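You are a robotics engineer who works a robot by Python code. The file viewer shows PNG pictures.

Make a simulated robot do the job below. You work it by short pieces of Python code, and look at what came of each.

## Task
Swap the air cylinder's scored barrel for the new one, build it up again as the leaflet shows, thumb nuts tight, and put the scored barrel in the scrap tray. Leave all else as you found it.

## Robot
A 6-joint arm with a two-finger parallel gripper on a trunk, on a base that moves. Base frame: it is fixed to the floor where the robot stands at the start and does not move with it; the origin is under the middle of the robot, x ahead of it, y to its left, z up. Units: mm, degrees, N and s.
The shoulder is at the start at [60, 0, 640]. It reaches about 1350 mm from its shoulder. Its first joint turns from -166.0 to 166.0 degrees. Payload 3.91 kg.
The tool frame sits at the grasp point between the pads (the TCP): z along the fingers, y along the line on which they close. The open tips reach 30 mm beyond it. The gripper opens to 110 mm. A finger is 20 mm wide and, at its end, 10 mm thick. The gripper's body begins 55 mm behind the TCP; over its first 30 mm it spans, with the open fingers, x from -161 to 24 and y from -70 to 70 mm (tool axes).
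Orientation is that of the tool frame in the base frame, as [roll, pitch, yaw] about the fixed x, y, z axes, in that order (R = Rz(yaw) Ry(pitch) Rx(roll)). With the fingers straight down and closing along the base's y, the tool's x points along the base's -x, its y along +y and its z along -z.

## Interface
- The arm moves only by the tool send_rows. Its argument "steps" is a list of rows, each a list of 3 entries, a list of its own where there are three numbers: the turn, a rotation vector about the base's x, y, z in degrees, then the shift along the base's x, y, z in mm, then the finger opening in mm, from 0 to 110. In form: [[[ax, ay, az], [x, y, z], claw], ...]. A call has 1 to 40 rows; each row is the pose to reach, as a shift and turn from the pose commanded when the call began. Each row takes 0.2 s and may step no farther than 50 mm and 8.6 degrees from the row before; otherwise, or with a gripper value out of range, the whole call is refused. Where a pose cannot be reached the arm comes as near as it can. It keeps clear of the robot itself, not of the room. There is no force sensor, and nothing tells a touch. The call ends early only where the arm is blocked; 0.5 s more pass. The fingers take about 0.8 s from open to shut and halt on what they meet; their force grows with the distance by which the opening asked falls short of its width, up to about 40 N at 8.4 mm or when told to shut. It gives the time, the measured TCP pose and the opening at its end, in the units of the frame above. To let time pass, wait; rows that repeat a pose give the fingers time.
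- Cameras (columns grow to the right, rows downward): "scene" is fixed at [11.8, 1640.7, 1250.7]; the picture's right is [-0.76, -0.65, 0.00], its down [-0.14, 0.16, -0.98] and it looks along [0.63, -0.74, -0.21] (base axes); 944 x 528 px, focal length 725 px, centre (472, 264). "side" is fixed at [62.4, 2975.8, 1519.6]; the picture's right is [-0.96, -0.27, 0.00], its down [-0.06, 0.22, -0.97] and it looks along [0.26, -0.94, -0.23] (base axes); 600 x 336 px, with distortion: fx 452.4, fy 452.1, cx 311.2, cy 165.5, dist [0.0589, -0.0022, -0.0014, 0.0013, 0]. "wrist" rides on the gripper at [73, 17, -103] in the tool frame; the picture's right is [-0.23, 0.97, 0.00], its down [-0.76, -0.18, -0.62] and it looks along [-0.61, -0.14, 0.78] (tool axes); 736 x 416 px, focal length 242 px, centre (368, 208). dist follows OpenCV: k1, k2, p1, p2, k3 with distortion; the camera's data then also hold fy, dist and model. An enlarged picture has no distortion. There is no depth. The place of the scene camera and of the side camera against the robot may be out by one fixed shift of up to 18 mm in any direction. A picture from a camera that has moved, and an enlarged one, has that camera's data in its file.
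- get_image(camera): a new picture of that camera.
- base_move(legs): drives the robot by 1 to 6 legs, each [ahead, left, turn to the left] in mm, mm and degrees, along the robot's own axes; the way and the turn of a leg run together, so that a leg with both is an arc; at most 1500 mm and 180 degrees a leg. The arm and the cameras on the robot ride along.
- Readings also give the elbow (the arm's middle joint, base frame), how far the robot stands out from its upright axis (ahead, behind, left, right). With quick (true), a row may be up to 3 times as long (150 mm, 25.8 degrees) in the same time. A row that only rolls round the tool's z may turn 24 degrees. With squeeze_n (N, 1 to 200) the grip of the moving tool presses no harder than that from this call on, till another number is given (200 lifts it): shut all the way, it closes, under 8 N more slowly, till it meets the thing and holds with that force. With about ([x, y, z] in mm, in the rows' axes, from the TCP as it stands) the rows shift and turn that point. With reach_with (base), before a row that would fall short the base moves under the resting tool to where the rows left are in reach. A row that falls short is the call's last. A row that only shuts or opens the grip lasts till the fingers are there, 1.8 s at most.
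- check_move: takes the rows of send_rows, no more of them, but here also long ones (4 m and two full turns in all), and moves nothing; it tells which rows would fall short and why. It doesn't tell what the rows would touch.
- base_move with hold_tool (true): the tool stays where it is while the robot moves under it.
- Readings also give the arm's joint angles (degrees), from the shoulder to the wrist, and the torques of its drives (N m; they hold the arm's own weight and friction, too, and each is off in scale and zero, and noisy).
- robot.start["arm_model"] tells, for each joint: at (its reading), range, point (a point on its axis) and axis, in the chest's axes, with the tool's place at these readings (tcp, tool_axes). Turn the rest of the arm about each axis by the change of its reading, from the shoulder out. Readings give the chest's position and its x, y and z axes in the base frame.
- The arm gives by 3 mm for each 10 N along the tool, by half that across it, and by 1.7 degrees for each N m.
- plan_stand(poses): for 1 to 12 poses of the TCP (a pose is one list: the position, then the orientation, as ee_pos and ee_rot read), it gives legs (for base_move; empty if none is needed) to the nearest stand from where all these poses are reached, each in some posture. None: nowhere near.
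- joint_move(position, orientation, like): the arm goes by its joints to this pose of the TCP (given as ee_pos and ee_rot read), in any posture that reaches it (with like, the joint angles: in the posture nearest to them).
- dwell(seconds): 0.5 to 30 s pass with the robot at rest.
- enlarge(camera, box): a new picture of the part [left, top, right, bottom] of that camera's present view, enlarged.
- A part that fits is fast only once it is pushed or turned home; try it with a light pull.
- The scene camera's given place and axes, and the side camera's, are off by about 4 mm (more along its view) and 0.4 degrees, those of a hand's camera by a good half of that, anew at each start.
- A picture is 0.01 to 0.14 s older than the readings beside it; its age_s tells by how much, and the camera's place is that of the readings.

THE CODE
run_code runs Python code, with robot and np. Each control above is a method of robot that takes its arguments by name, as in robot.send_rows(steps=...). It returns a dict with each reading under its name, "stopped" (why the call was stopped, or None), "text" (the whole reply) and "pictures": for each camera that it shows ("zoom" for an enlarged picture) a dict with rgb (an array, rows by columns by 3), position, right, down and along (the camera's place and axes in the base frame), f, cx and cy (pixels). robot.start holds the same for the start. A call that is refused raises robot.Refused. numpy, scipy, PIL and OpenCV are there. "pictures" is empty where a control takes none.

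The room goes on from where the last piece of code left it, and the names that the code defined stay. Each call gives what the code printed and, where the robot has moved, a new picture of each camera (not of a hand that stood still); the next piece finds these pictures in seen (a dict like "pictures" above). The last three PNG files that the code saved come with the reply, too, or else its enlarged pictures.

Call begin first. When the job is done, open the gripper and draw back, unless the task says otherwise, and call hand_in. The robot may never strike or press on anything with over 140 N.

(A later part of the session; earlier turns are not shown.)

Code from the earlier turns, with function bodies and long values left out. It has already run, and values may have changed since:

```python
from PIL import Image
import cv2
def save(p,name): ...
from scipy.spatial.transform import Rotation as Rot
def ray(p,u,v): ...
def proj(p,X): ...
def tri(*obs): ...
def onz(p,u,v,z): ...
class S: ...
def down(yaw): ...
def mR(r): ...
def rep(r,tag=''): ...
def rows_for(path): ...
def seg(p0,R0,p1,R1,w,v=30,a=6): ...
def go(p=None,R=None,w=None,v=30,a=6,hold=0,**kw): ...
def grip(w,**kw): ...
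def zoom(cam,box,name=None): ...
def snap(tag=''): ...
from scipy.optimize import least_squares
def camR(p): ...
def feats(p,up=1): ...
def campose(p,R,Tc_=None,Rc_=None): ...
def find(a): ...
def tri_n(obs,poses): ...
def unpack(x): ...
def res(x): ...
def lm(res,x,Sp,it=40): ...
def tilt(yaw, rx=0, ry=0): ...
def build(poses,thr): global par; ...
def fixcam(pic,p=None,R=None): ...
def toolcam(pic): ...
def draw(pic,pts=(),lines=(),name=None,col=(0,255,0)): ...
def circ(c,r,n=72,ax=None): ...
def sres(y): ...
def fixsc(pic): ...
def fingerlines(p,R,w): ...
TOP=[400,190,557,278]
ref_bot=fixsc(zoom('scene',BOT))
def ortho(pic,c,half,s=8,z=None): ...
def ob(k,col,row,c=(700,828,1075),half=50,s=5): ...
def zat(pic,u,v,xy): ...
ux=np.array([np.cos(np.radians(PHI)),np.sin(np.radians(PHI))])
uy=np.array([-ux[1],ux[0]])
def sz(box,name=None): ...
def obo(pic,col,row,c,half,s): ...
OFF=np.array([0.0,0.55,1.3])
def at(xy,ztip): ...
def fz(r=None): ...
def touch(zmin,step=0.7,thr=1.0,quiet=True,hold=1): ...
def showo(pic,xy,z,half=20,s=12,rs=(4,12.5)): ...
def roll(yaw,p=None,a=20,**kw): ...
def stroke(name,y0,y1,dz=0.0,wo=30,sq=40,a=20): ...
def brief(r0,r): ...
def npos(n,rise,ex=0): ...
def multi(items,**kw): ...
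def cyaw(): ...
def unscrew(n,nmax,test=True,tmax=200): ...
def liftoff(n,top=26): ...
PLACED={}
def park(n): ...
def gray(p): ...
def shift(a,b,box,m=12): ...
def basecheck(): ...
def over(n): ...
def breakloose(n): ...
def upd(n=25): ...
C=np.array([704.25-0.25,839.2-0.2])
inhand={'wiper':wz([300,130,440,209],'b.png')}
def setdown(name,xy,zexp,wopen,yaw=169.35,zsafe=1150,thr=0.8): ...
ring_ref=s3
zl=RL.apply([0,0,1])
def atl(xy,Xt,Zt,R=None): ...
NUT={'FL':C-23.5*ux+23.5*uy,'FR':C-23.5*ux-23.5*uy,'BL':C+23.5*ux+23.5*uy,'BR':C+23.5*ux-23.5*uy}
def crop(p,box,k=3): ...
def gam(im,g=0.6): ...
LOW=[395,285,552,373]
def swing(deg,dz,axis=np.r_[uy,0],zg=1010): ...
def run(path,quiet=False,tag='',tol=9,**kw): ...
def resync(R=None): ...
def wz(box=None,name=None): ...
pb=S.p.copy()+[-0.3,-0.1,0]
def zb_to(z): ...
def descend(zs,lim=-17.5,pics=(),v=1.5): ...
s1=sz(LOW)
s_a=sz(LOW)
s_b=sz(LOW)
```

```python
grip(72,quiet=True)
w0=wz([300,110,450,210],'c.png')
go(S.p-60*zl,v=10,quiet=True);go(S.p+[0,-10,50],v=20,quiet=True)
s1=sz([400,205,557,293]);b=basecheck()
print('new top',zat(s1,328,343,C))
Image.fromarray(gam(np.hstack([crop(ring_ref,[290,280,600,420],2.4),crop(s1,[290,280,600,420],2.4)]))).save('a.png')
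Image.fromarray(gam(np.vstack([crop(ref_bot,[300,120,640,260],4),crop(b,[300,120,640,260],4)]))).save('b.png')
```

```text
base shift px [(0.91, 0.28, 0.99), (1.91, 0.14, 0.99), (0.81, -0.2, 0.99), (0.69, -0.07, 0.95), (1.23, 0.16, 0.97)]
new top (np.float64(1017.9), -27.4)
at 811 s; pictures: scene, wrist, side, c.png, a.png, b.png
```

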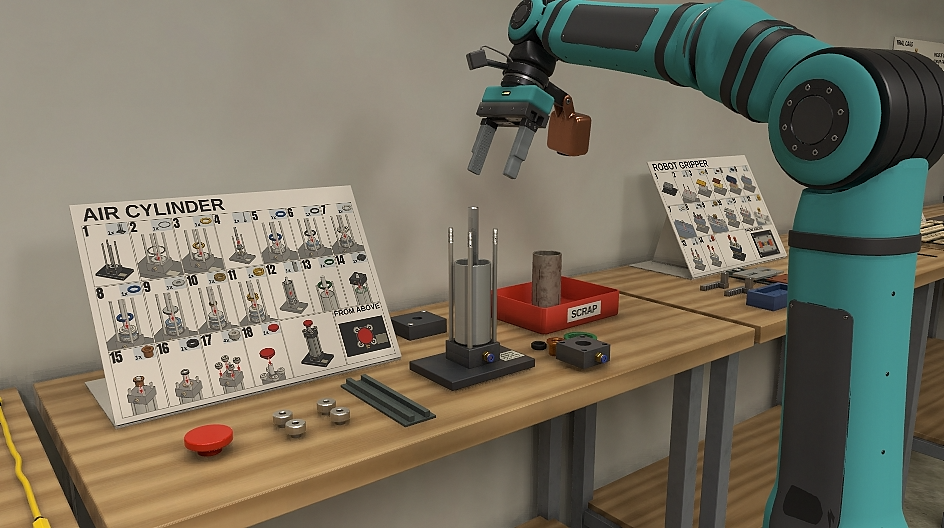

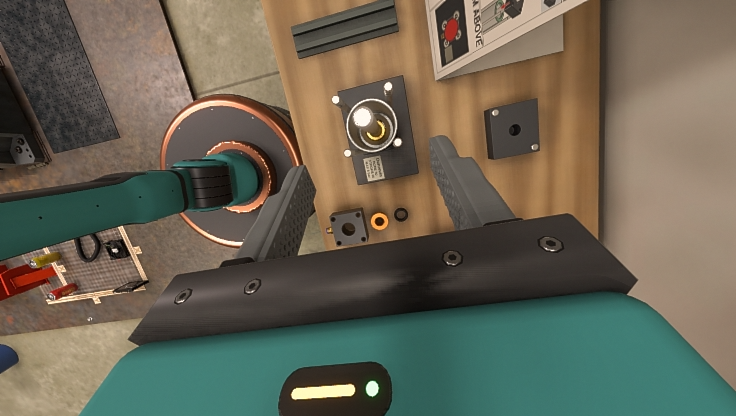

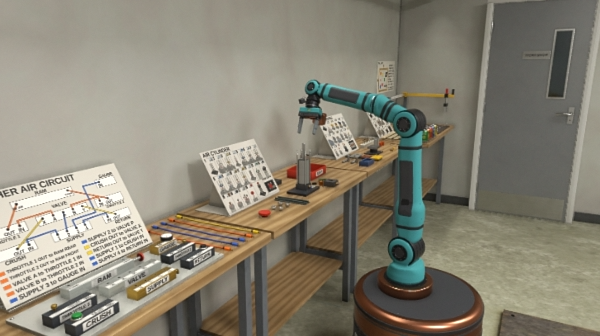

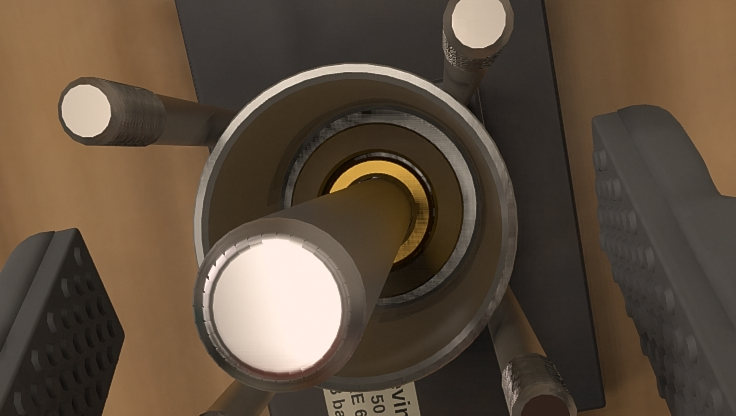

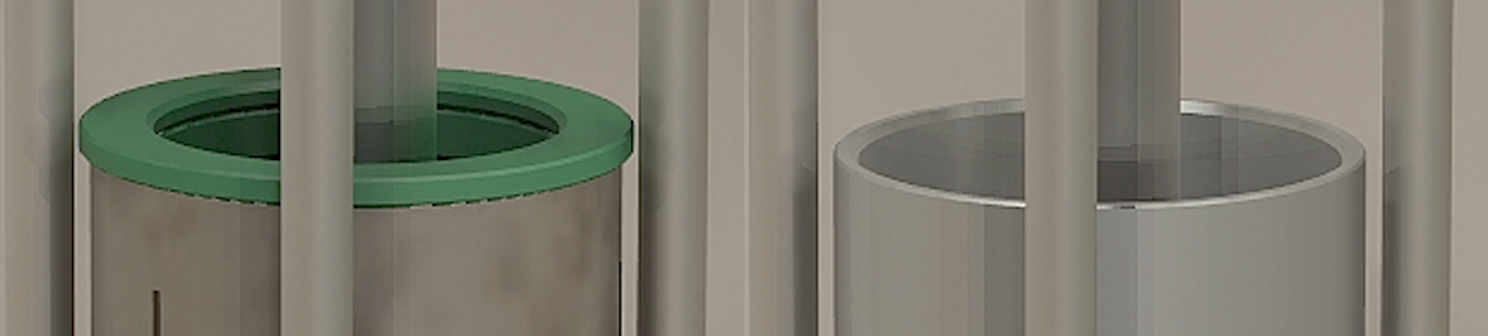

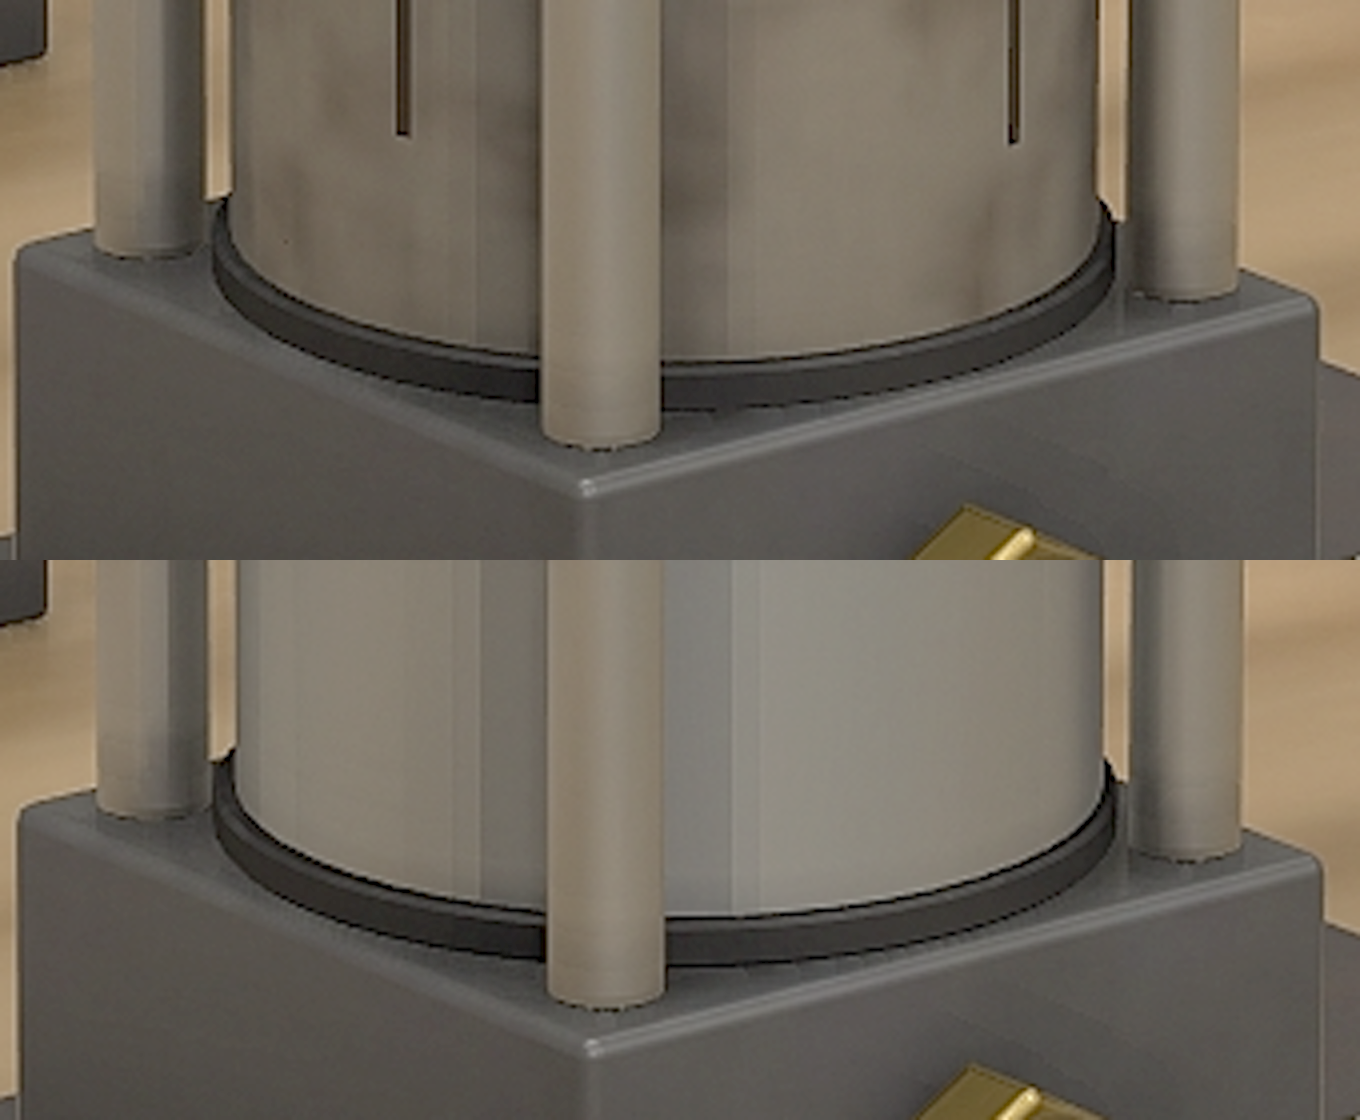

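```python
def truepos(name):
    v=PLACED[name];return v[0]-(v[2] if len(v)>2 else np.array([0.5,0.6,0]))
for k in PLACED: print(k,truepos(k).round(1))
go([680,700,1150],169.35,w=70,v=30,a=7)
pr=truepos('ring')+OFF
go([pr[0],pr[1],960],v=35,quiet=True)
go(pr+[0,0,10],v=12,quiet=True)
go(pr+[0,0,0.3],v=3,hold=1)
w0=wz([270,110,470,223])
def blend(a,b): 
    return np.hstack([a['rgb'],b['rgb']]).astype(np.uint8)
Image.fromarray(blend(inhand['ring'],w0)).save('a.png');print(shift(inhand['ring'],w0,[270,25,450,110],20))
```

```text
FL [ 705.5 1094.4  887.3]
BR [ 753.5 1147.4  887.3]
FR [ 741.5 1087.4  887.3]
BL [ 717.5 1154.4  886.6]
wiper [687.5 689.4 880.5]
bush [647.5 696.4 900.1]
cap [591.5 705.4 893.5]
ring [654.5 611.4 883.2]
 t 814.7 pos [679.9, 699.4, 1151.3] rot [179.6, 0.1, 169.2] w 70.3 err [-0.1 -0.6  1.3] [ 0.37 -0.17 -0.15] j [8.2, -2.6, 0.0, 84.5, 0.5, 98.0, -13.0] tq [1.01, -23.47, -1.9, -20.18, -0.11, -0.03, -0.08] 
 t 819.4 pos [655.4, 610.5, 883.9] rot [179.5, 0.1, 169.2] w 70.3 err [ 0.9 -0.9  0.4] [ 0.47 -0.19 -0.15] j [17.4, -0.2, 0.0, 110.0, 0.5, 70.2, -22.5] tq [0.53, -25.74, -1.55, -20.14, -0.01, -0.09, -0.09] 
(10.01, -4.78, 0.22)
at 819 s; pictures: scene, wrist, side, a.png
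```

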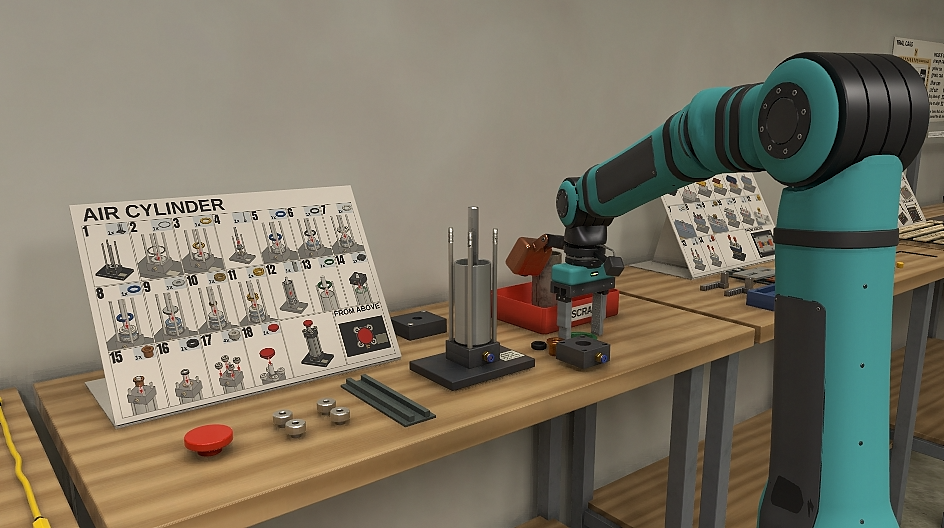

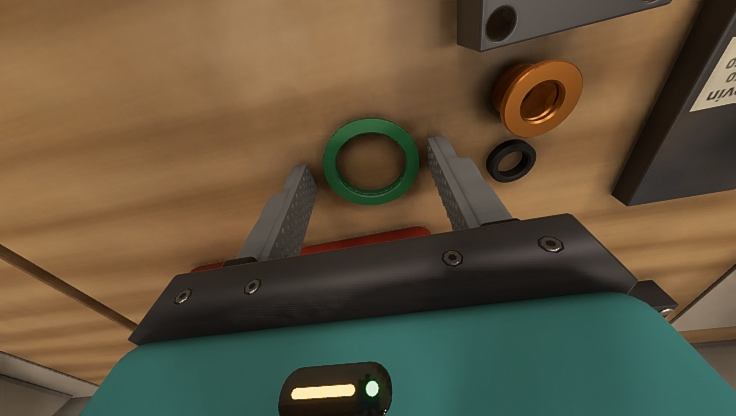

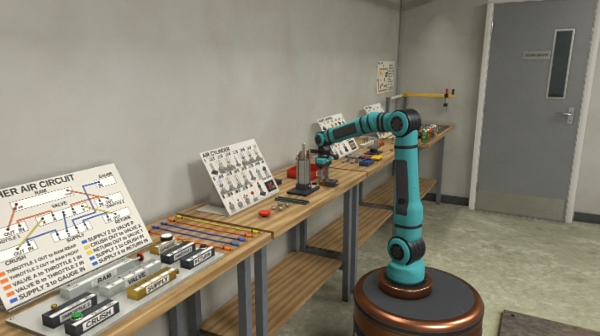

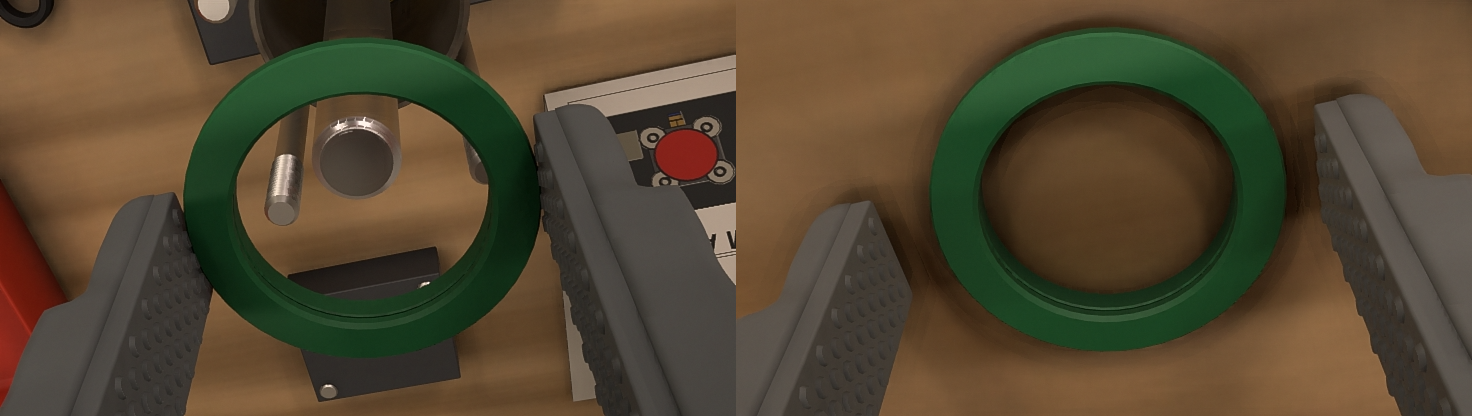

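```python
s0=sz([480,220,660,340],'a.png');z=zoom('side',[290,140,370,195],'b.png')
Et=np.array([(R.inv()*mR(r)).as_rotvec(degrees=True) for p,R,r in S.log]);print(Et[-40:].mean(0),Et[-4:].mean(0))
```

```text
[-0.24949345  0.08256216 -0.02333204] [-0.47493422 -0.05062148  0.14980277]
at 819 s; pictures: a.png, b.png
```

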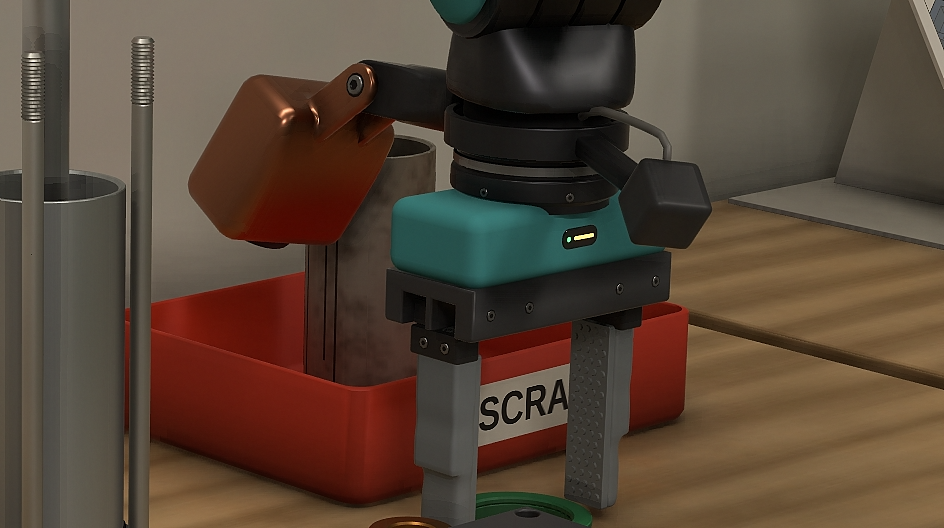

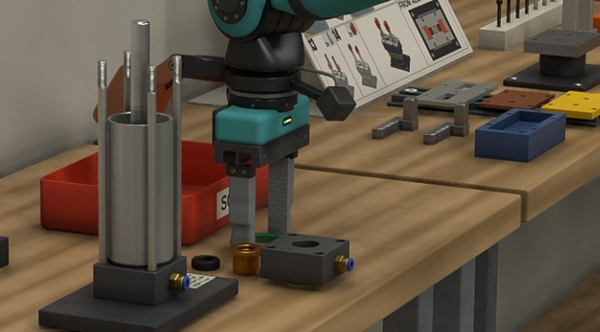

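```python
def intool(pic,u,v,z): return onz(toolcam(pic),u,v,z)
def greenfit(pic,z):
    im=np.asarray(pic['rgb']).astype(int);m=((im[...,1]-im[...,0])>12)&((im[...,1]-im[...,2])>8)
    m=cv2.morphologyEx(m.astype(np.uint8),cv2.MORPH_CLOSE,np.ones((5,5)))
    c=max(cv2.findContours(m,cv2.RETR_EXTERNAL,cv2.CHAIN_APPROX_NONE)[0],key=len);c=cv2.convexHull(c)[:,0]+0.5
    q=toolcam(pic);Pp=np.array([(lambda o,d:o+d*(z-o[2])/d[2])(*ray(q,*p))[:2] for p in c])
    o=least_squares(lambda y:np.linalg.norm(Pp-y[:2],axis=1)-y[2],[0,0,28],loss='soft_l1',f_scale=0.2);return o.x.round(2)
print(greenfit(inhand['ring'],27),greenfit(w0,27.5))
S.R=S.R*Rot.from_rotvec([-0.35,0.03,0.05],degrees=True)
ref=greenfit(inhand['ring'],27)
go(R=169.35,quiet=True,hold=1)
for k in range(2):
    w0=wz([270,110,470,223]);g=greenfit(w0,27.3);print(g)
    d=S.R.apply([*(g[:2]-ref[:2]),0]);go(S.p+[d[0],d[1],0],v=1,hold=1)
w0=wz([270,110,470,223]);print(greenfit(w0,27.3))
r=grip(0,squeeze_n=18)
pr=S.p.copy()
go(pr+[0,0,5],v=2,quiet=True);go(pr+[0,0,110],v=15)
w0=wz([270,110,470,223]);print(greenfit(w0,27));Image.fromarray(blend(inhand['ring'],w0)).save('a.png')
```

```text
[-0.61 -0.12 29.39] [ 0.2   1.55 29.33]
[-0.    1.68 29.48]
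 t 820.6 pos [655.2, 612.1, 883.7] rot [-179.9, 0.0, 169.4] w 70.3 err [ 1.  -1.2  0.2] [-0.1   0.02  0.05] j [17.0, -0.5, 0.0, 110.3, -0.2, 69.8, -21.8] tq [0.44, -25.94, -1.67, -20.2, -0.08, -0.13, -0.09] 
[-1.03  0.06 29.55]
 t 821.0 pos [655.3, 612.1, 883.7] rot [-179.9, 0.0, 169.4] w 70.3 err [ 0.6 -1.3  0.2] [-0.1   0.02  0.05] j [17.0, -0.5, 0.0, 110.3, -0.1, 69.8, -21.8] tq [0.83, -25.38, -1.6, -20.64, -0.01, -0.04, -0.12] 
[-1.07 -0.61 29.55]
 t 822.2 pos [655.5, 612.2, 883.8] rot [-179.8, -0.2, 169.3] w 56.6 err [ 0.8 -1.2  0.3] [-0.16  0.23 -0.05] j [17.0, -0.4, 0.0, 110.2, -0.1, 70.0, -21.8] tq [0.74, -25.27, -1.55, -20.62, 0.01, 0.08, -0.12] 
 t 825.1 pos [653.7, 613.6, 993.8] rot [-179.8, -0.2, 169.3] w 56.6 err [-1.   0.2  0.3] [-0.16  0.23 -0.05] j [17.0, -2.1, 0.0, 100.4, -0.1, 81.7, -21.9] tq [0.34, -24.25, -1.86, -21.24, -0.1, 0.05, -0.06] 
[-0.88 -0.2  29.54]
at 825 s; pictures: scene, wrist, side, a.png
```

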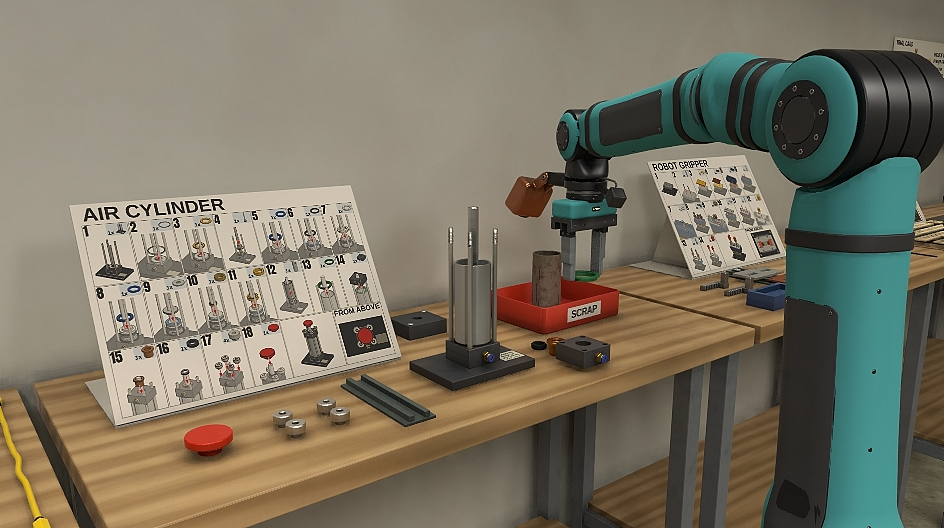

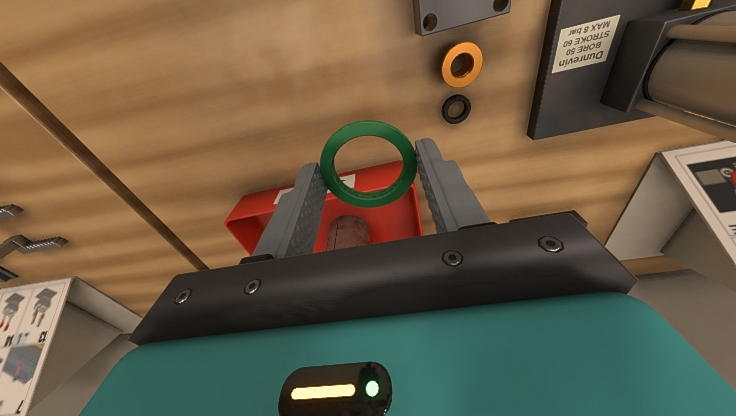

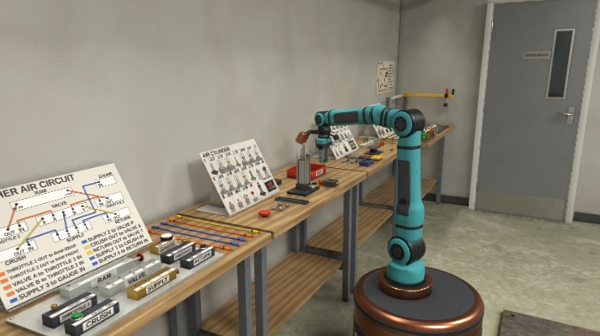

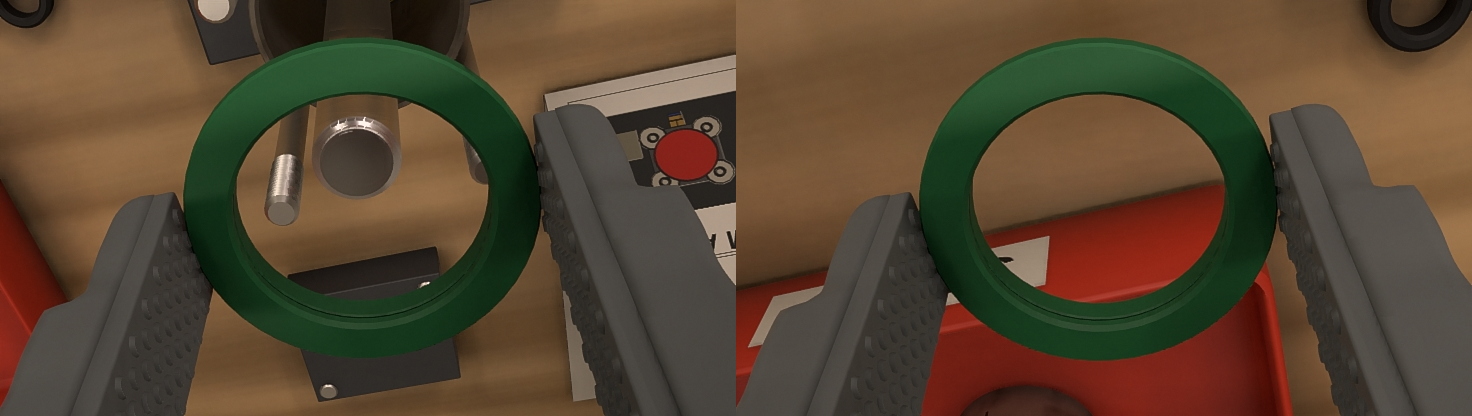

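```python
def findc(pic,xy,z,r,rng=2.5,s=10,arc=None):
    half=r+rng+1.5;im=gam(ortho(pic,[xy[0],xy[1],z],half,s)).astype(np.float32);im=cv2.GaussianBlur(im,(0,0),1.0)
    gx=cv2.Sobel(im,cv2.CV_32F,1,0);gy=cv2.Sobel(im,cv2.CV_32F,0,1);n=im.shape[0];m=int(rng*s)
    a=np.radians(np.arange(0,360,4) if arc is None else np.arange(arc[0],arc[1],3))   # angle in the base frame
    ii,jj=np.meshgrid(np.arange(-m,m+1),np.arange(-m,m+1),indexing='ij');sc_=np.zeros(ii.shape)
    for t in a:
        dr,dc=-np.cos(t),-np.sin(t)
        rr=(n/2-0.5+ii+r*s*dr).astype(np.float32);cc=(n/2-0.5+jj+r*s*dc).astype(np.float32)
        g=cv2.remap(gx,cc,rr,cv2.INTER_LINEAR)*dc+cv2.remap(gy,cc,rr,cv2.INTER_LINEAR)*dr
        sc_+=np.sqrt(np.abs(g).sum(-1))
    i,j=np.unravel_index(sc_.argmax(),sc_.shape)
    return np.array([xy[0]-(i-m)/s,xy[1]-(j-m)/s]),round(float(sc_.max()/np.median(sc_)),2)
def uv_(d): return np.array([d[:2]@ux,d[:2]@uy]).round(2)
go([S.p[0],S.p[1],1150],v=35,quiet=True)
go(at(C,1118),v=25,quiet=True)
go(at(C,1075),v=8,hold=1)
w0=wz([270,100,470,223],'b.png');s1=sz(TOP,'c.png')
ZST=1067.9
print('tool',uv_(w0['tp'][:2]-C),w0['tp'][2])
ims=[]
for n in NUT:
    c,q=findc(w0,NUT[n],ZST,3.0);print(n,uv_(c-NUT[n]),q);ims.append(showo(w0,c,ZST,half=7,s=20,rs=(3,)))
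c,q=findc(w0,C,1099.9,6.5);print('rod',uv_(c-C),q);ims.append(showo(w0,c,1099.9,half=10,s=14,rs=(6.5,)))
zr=w0['tp'][2]-27
for r_ in (28.3,22.0):
    c,q=findc(w0,C,zr,r_);print('ring',r_,uv_(c-C),q)
Image.fromarray(np.hstack(ims)).save('a.png')
```

```text
t 830.7 pos [704.7, 838.1, 1105.1] rot [179.9, 0.1, 169.3] w 56.6 err [ 0.7 -0.9  0.1] [ 0.08 -0.12 -0.05] j [-6.6, -5.0, 0.0, 91.8, 0.1, 93.0, 1.7] tq [1.06, -21.47, -1.56, -20.6, -0.1, -0.1, -0.11] 
tool [ 1.2  -1.07] 1105.003949712706
FL [ 1.15 -0.19] 2.93
FR [ 1.01 -1.03] 3.32
BL [ 2.08 -0.22] 2.43
BR [ 2.33 -2.11] 1.65
rod [ 1.58 -0.82] 2.13
ring 28.3 [ 0.62 -0.6 ] 1.53
ring 22.0 [ 2.37 -1.79] 2.2
at 831 s; pictures: scene, wrist, side, b.png, c.png, a.png
```

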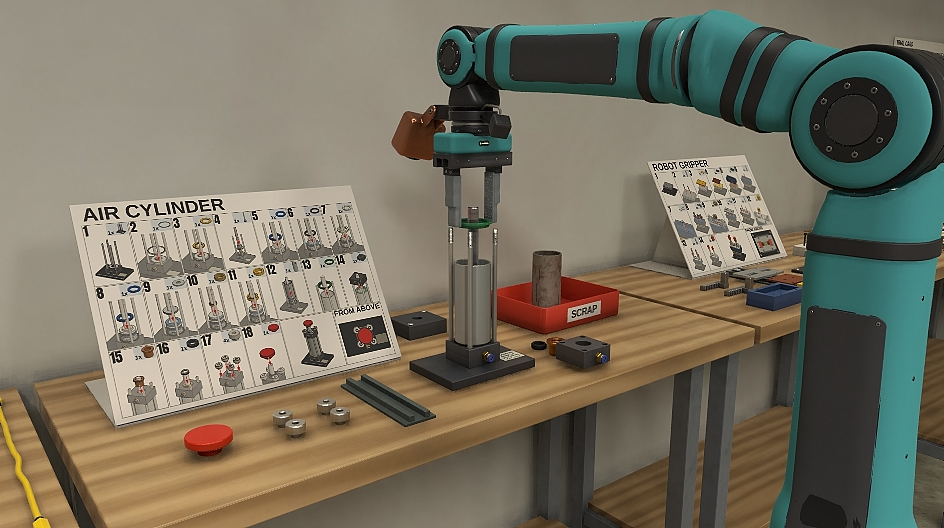

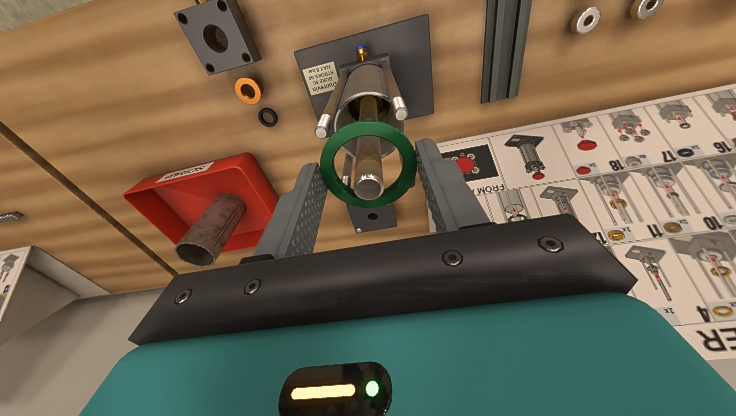

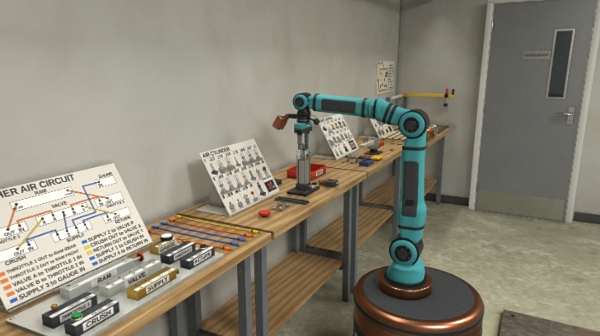

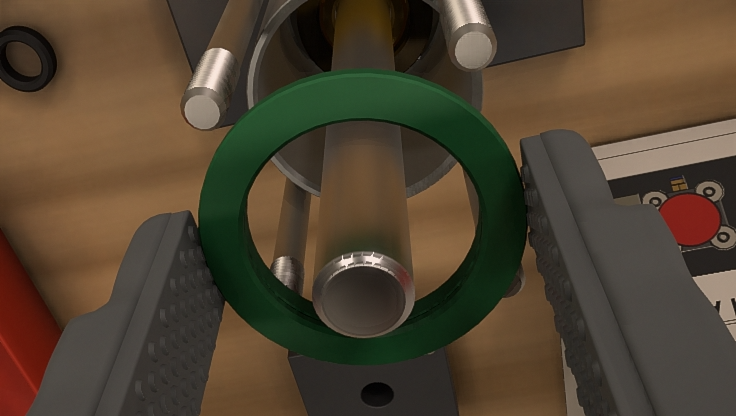

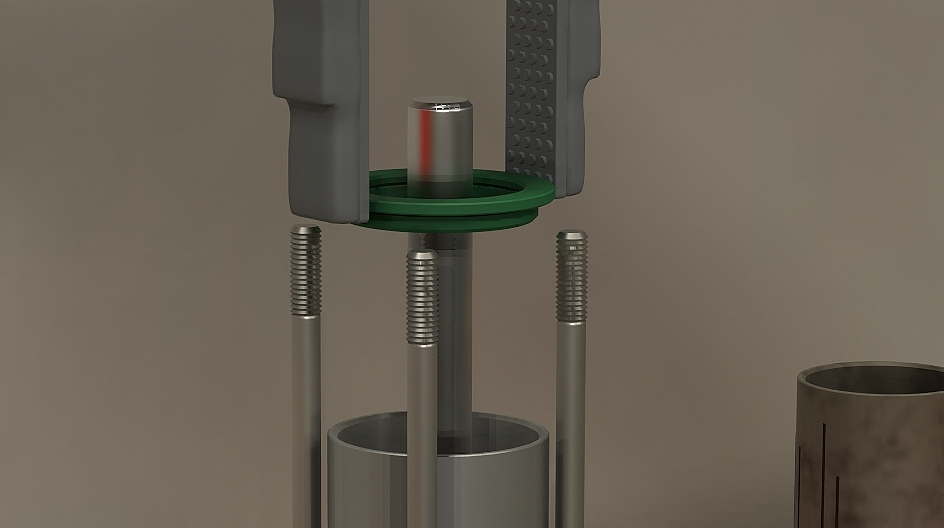

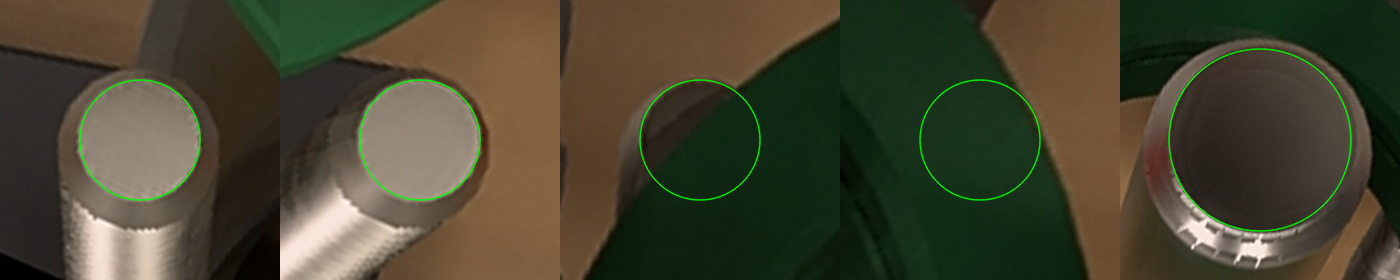

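```python
def relC(pic):
    a,qa=findc(pic,NUT['FL'],ZST,3.0,rng=3);b,qb=findc(pic,NUT['FR'],ZST,3.0,rng=3)
    d=a-b;L=np.linalg.norm(d);c=(a+b)/2+np.array([d[1],-d[0]])/2
    ang=np.degrees(np.arctan2(d[1],d[0]))-90
    return c,L,ang,(qa,qb)
def servoC(target,box=[270,90,470,213],n=4,tol=0.3):
    "move until (cylinder centre - tool) = target, in ux,uy"
    for k in range(n):
        w=wz(box);c,L,ang,q=relC(w);e=uv_(c-w['tp'][:2])-np.array(target);print('rel err',e.round(2),round(L,2),round(ang,2),q)
        if np.linalg.norm(e)<tol or k==n-1: return w
        d=e[0]*ux+e[1]*uy;go(S.p+[d[0],d[1],0],quiet=True,hold=1)
w0=servoC([1.2,-0.4])
s1=sz(TOP);pr=S.p.copy()
out=[];ims=[s1['rgb'][:,250:650]]
for zt in (1071,1069,1067,1065,1060,1050):
    r=go([pr[0],pr[1],zt+29.3],v=1.5,quiet=True);out.append((zt,r['ee_pos'],fz(r),r['width'],r['joint torques'][4:]))
    if zt in (1065,1050) or fz(r)>-19.8: ims.append(sz(TOP)['rgb'][:,250:650])
    if fz(r)>-19.8: break
print(*out,sep='\n');Image.fromarray(np.hstack(ims)).save('a.png')
```

```text
rel err [-0.9   0.79] 47.84 -10.83 (3.22, 3.51)
rel err [-0.6   0.31] 47.94 -10.8 (3.24, 3.97)
rel err [-0.4  -0.49] 47.84 -10.83 (3.1, 3.66)
rel err [0.61 0.18] 48.04 -10.78 (2.79, 3.21)
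(1071, [701.7, 840.5, 1100.0], -20.77, 56.6, [0.0, -0.12, -0.12])
(1069, [702.4, 840.6, 1099.4], -20.68, 56.6, [-0.09, -0.1, -0.14])
(1067, [703.0, 839.5, 1095.9], -20.69, 56.6, [-0.14, -0.13, -0.07])
(1065, [703.3, 839.8, 1095.4], -19.67, 56.6, [-0.15, 0.11, -0.18])
at 836 s; pictures: scene, wrist, side, a.png
```

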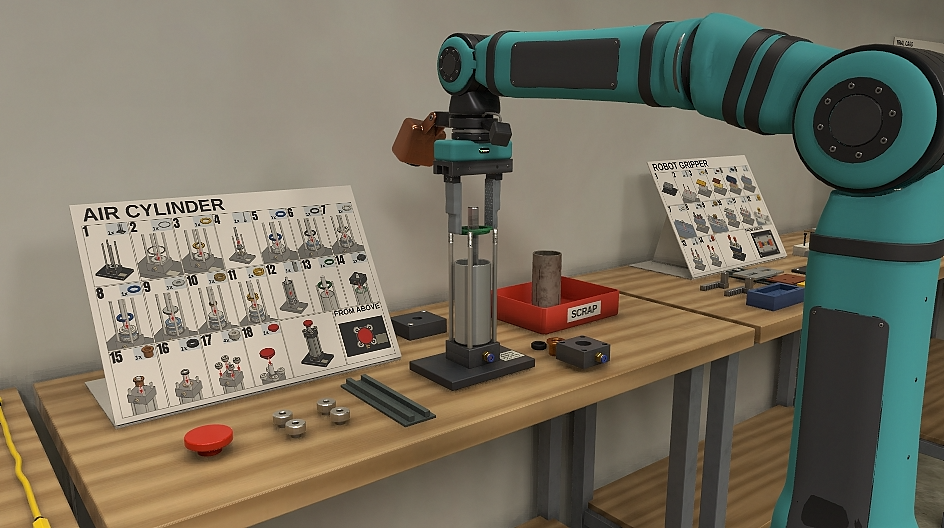

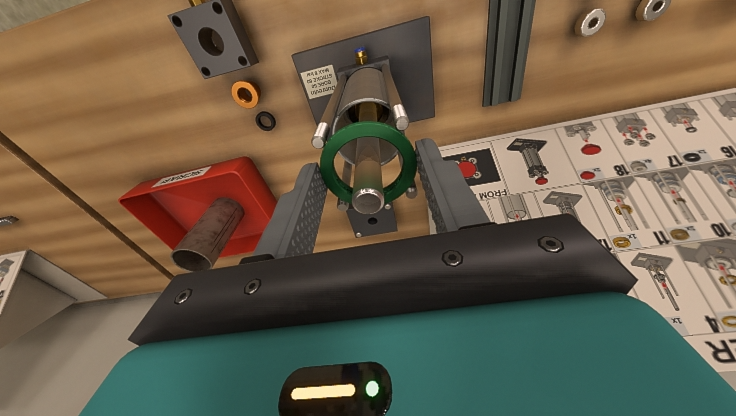

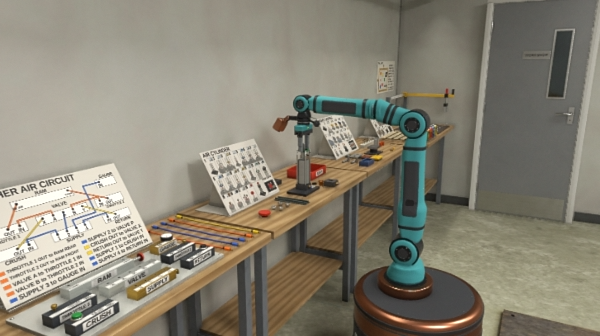

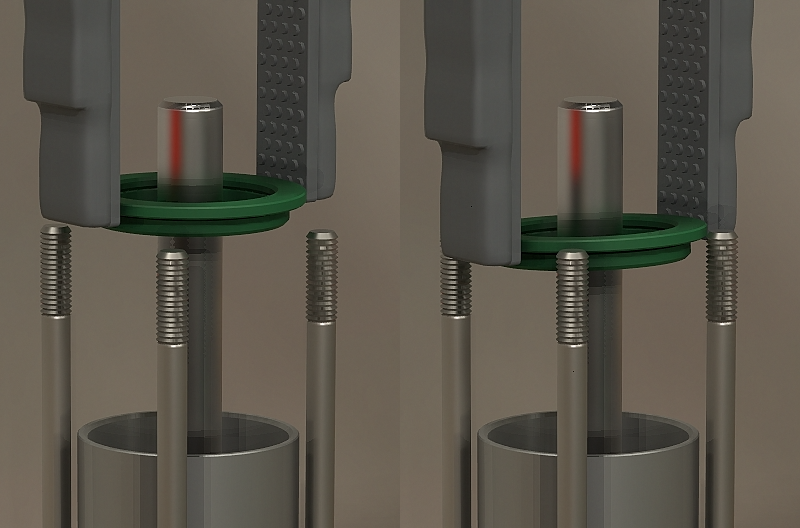

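```python
w1=wz([290,105,450,215])
r=go([pr[0],pr[1],1069.3+29.3],v=1.5,hold=1)
w0=wz([290,105,450,215]);s1=sz(TOP,'b.png')
Image.fromarray(gam(blend(w1,w0),0.7)).save('a.png');print(greenfit(w0,27),greenfit(w1,27),pr)
```

```text
t 836.6 pos [702.7, 840.4, 1097.9] rot [179.9, 0.1, 169.3] w 56.6 err [ 0.5  0.4 -0.7] [ 0.08 -0.12 -0.05] j [-6.8, -5.3, 0.0, 92.7, 0.0, 92.4, 1.9] tq [0.74, -21.35, -1.56, -21.02, -0.03, 0.04, -0.09] 
[-0.56 -0.24 28.95] [-0.6  -0.25 29.14] [ 702.24546207  839.95062961 1105.        ]
at 837 s; pictures: scene, wrist, side, b.png, a.png
```

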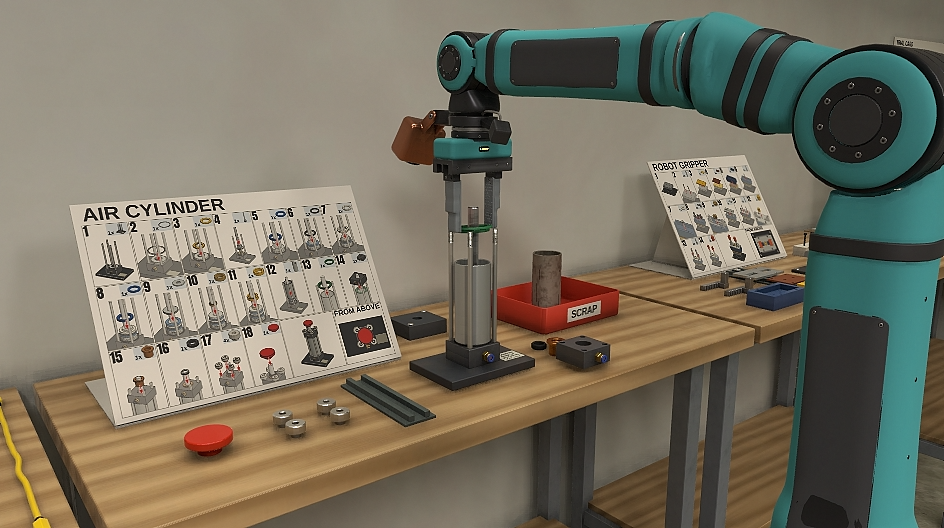

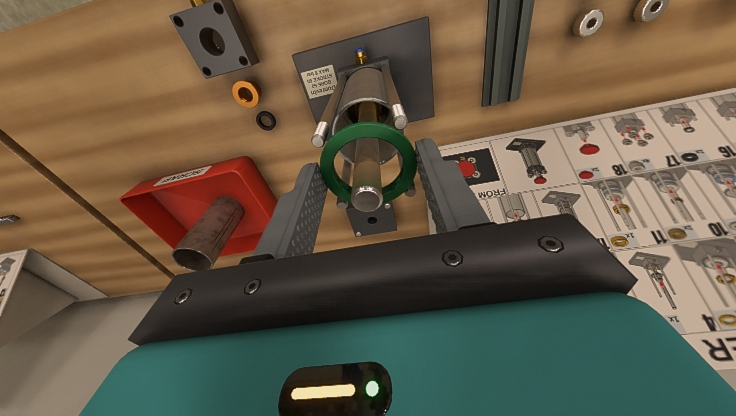

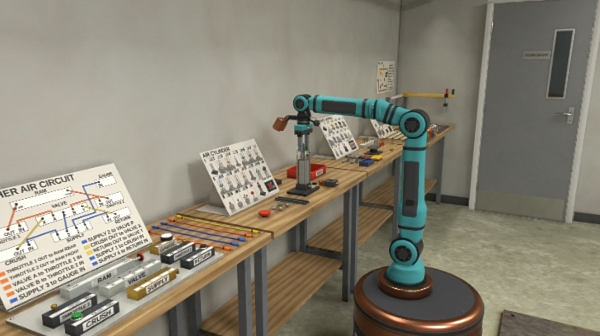

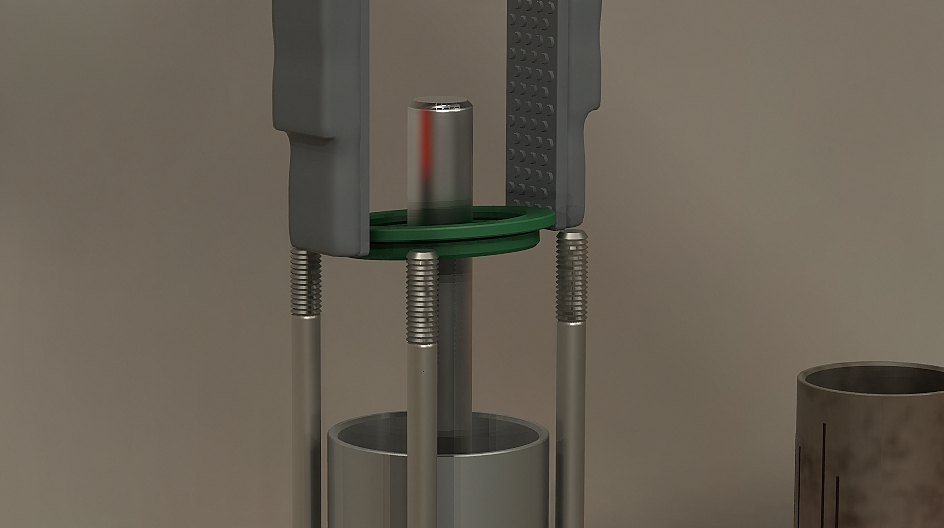

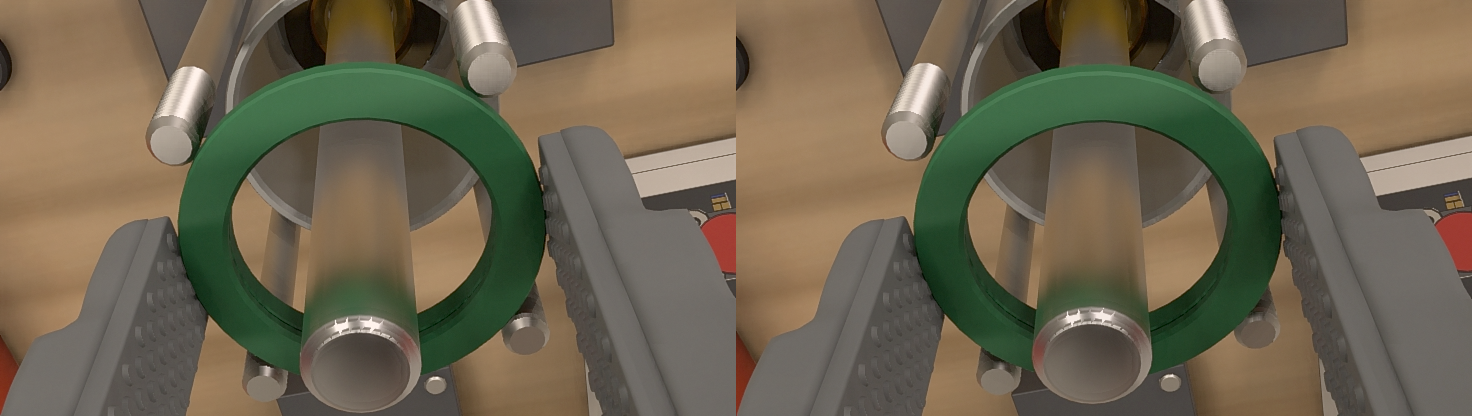

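```python
pr=np.array([703.7,839.7,0])
r=go([pr[0],pr[1],1069.3+29.3],v=0.8,hold=1)
out=[];ims=[crop(sz(TOP),[270,150,610,400],1.2)]
for zt in (1068,1066.7,1065.4,1064,1062.5,1060,1056):
    r=go([pr[0],pr[1],zt+29.3],v=1.3,quiet=True);out.append((zt,r['ee_pos'],fz(r),r['width'],r['joint torques'][4:]))
    if zt in (1065.4,1062.5,1056) or fz(r)>-19.9: ims.append(crop(sz(TOP),[270,150,610,400],1.2))
    if fz(r)>-19.9: break
print(*out,sep='\n');Image.fromarray(np.hstack(ims)).save('a.png');w0=wz([290,105,450,215],'b.png')
```

```text
t 837.3 pos [703.9, 841.1, 1098.4] rot [179.9, 0.0, 169.4] w 56.6 err [ 0.2  1.4 -0.2] [ 0.1  -0.02  0.05] j [-6.7, -5.1, 0.0, 92.5, 0.1, 92.4, 1.8] tq [1.05, -20.35, -1.86, -21.31, 0.03, -0.33, -0.13] 
(1068, [703.8, 838.5, 1096.4], -20.74, 56.6, [-0.07, -0.11, -0.08])
(1066.7, [704.5, 838.7, 1096.1], -20.63, 56.6, [-0.09, -0.14, -0.1])
(1065.4, [704.5, 839.4, 1094.8], -20.71, 56.6, [-0.1, -0.11, -0.12])
(1064, [704.4, 839.3, 1093.2], -20.88, 56.6, [-0.08, -0.27, -0.08])
(1062.5, [704.9, 838.5, 1091.8], -20.74, 56.6, [-0.1, -0.11, -0.12])
(1060, [703.8, 840.1, 1088.9], -20.68, 56.6, [-0.04, -0.12, -0.11])
(1056, [703.0, 840.8, 1085.6], -20.88, 56.6, [-0.1, -0.12, -0.14])
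at 842 s; pictures: scene, wrist, side, a.png, b.png
```

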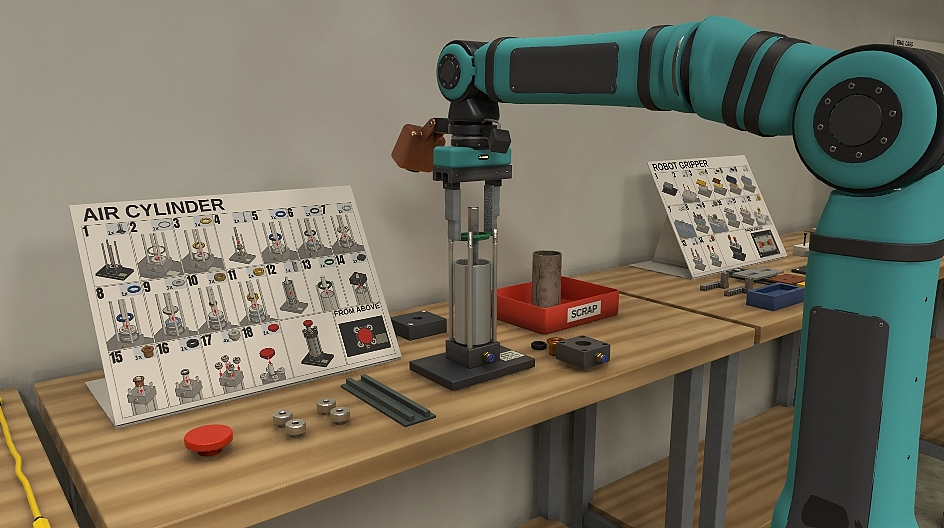

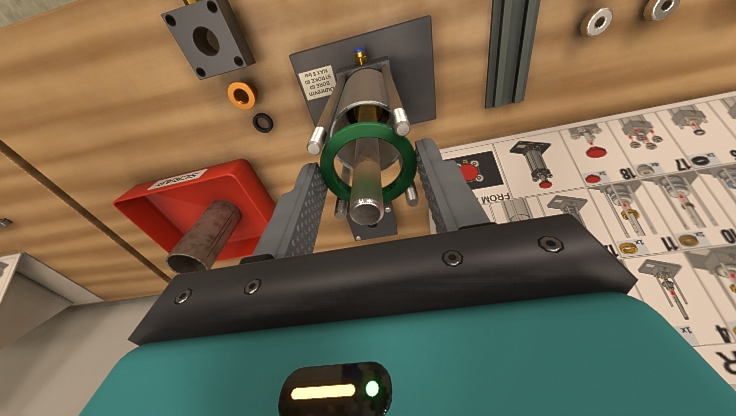

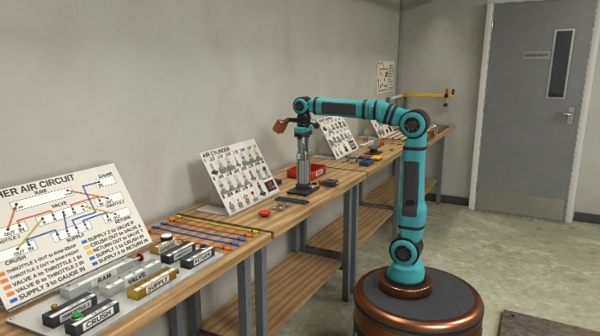

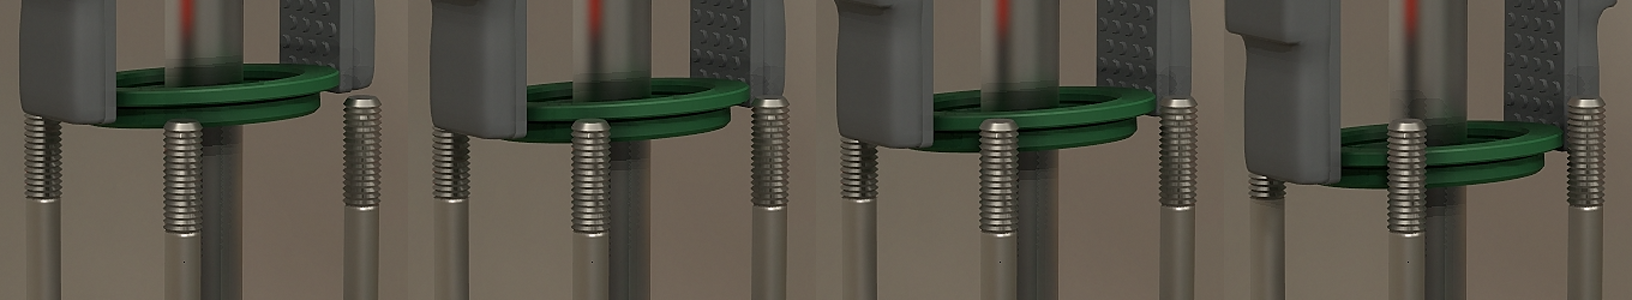

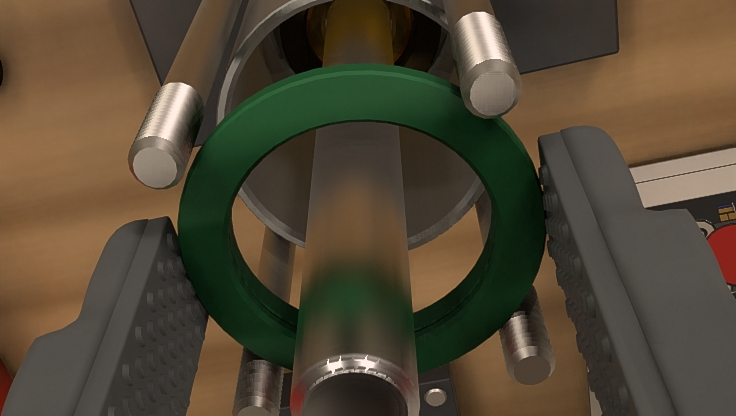

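```python
out=[];ims=[];MB=[400,205,557,293]
for zt in (1045,1035,1029,1026,1024,1022.5,1021,1020,1019,1018.3,1017.6):
    r=go([pr[0],pr[1],zt+29.3],v=2 if zt>1027 else 1.2,quiet=True);out.append((zt,r['ee_pos'],fz(r),r['width'],r['joint torques'][4:]))
    if zt in (1026,1022.5,1020,1017.6) or fz(r)>-19: ims.append(crop(sz(MB),[270,220,610,420],1.2))
    if fz(r)>-19: break
print(*out,sep='\n');Image.fromarray(np.hstack(ims)).save('a.png');w0=wz([290,105,450,215],'b.png')
```

```text
(1045, [703.0, 840.0, 1074.4], -20.28, 56.6, [0.05, -0.33, -0.14])
(1035, [705.0, 839.5, 1063.0], -20.75, 56.6, [0.04, -0.18, -0.12])
(1029, [703.4, 839.1, 1058.4], -20.63, 56.6, [0.06, -0.22, -0.1])
(1026, [704.4, 839.8, 1055.1], -20.75, 56.6, [-0.09, -0.12, -0.08])
(1024, [704.5, 839.4, 1052.6], -20.88, 56.6, [-0.11, -0.1, -0.1])
(1022.5, [704.5, 839.7, 1052.6], -20.18, 56.6, [0.1, -0.3, -0.1])
(1021, [704.3, 839.3, 1050.8], -20.96, 56.6, [-0.18, -0.1, -0.11])
(1020, [704.2, 838.1, 1049.4], -21.31, 56.6, [-0.06, -0.06, -0.13])
(1019, [703.5, 838.8, 1048.4], -20.59, 56.6, [-0.15, -0.07, -0.12])
(1018.3, [704.1, 839.5, 1047.2], -20.1, 56.6, [-0.05, -0.09, -0.08])
(1017.6, [704.2, 839.5, 1047.1], -20.27, 56.6, [0.01, -0.04, -0.14])
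at 850 s; pictures: scene, wrist, side, a.png, b.png
```

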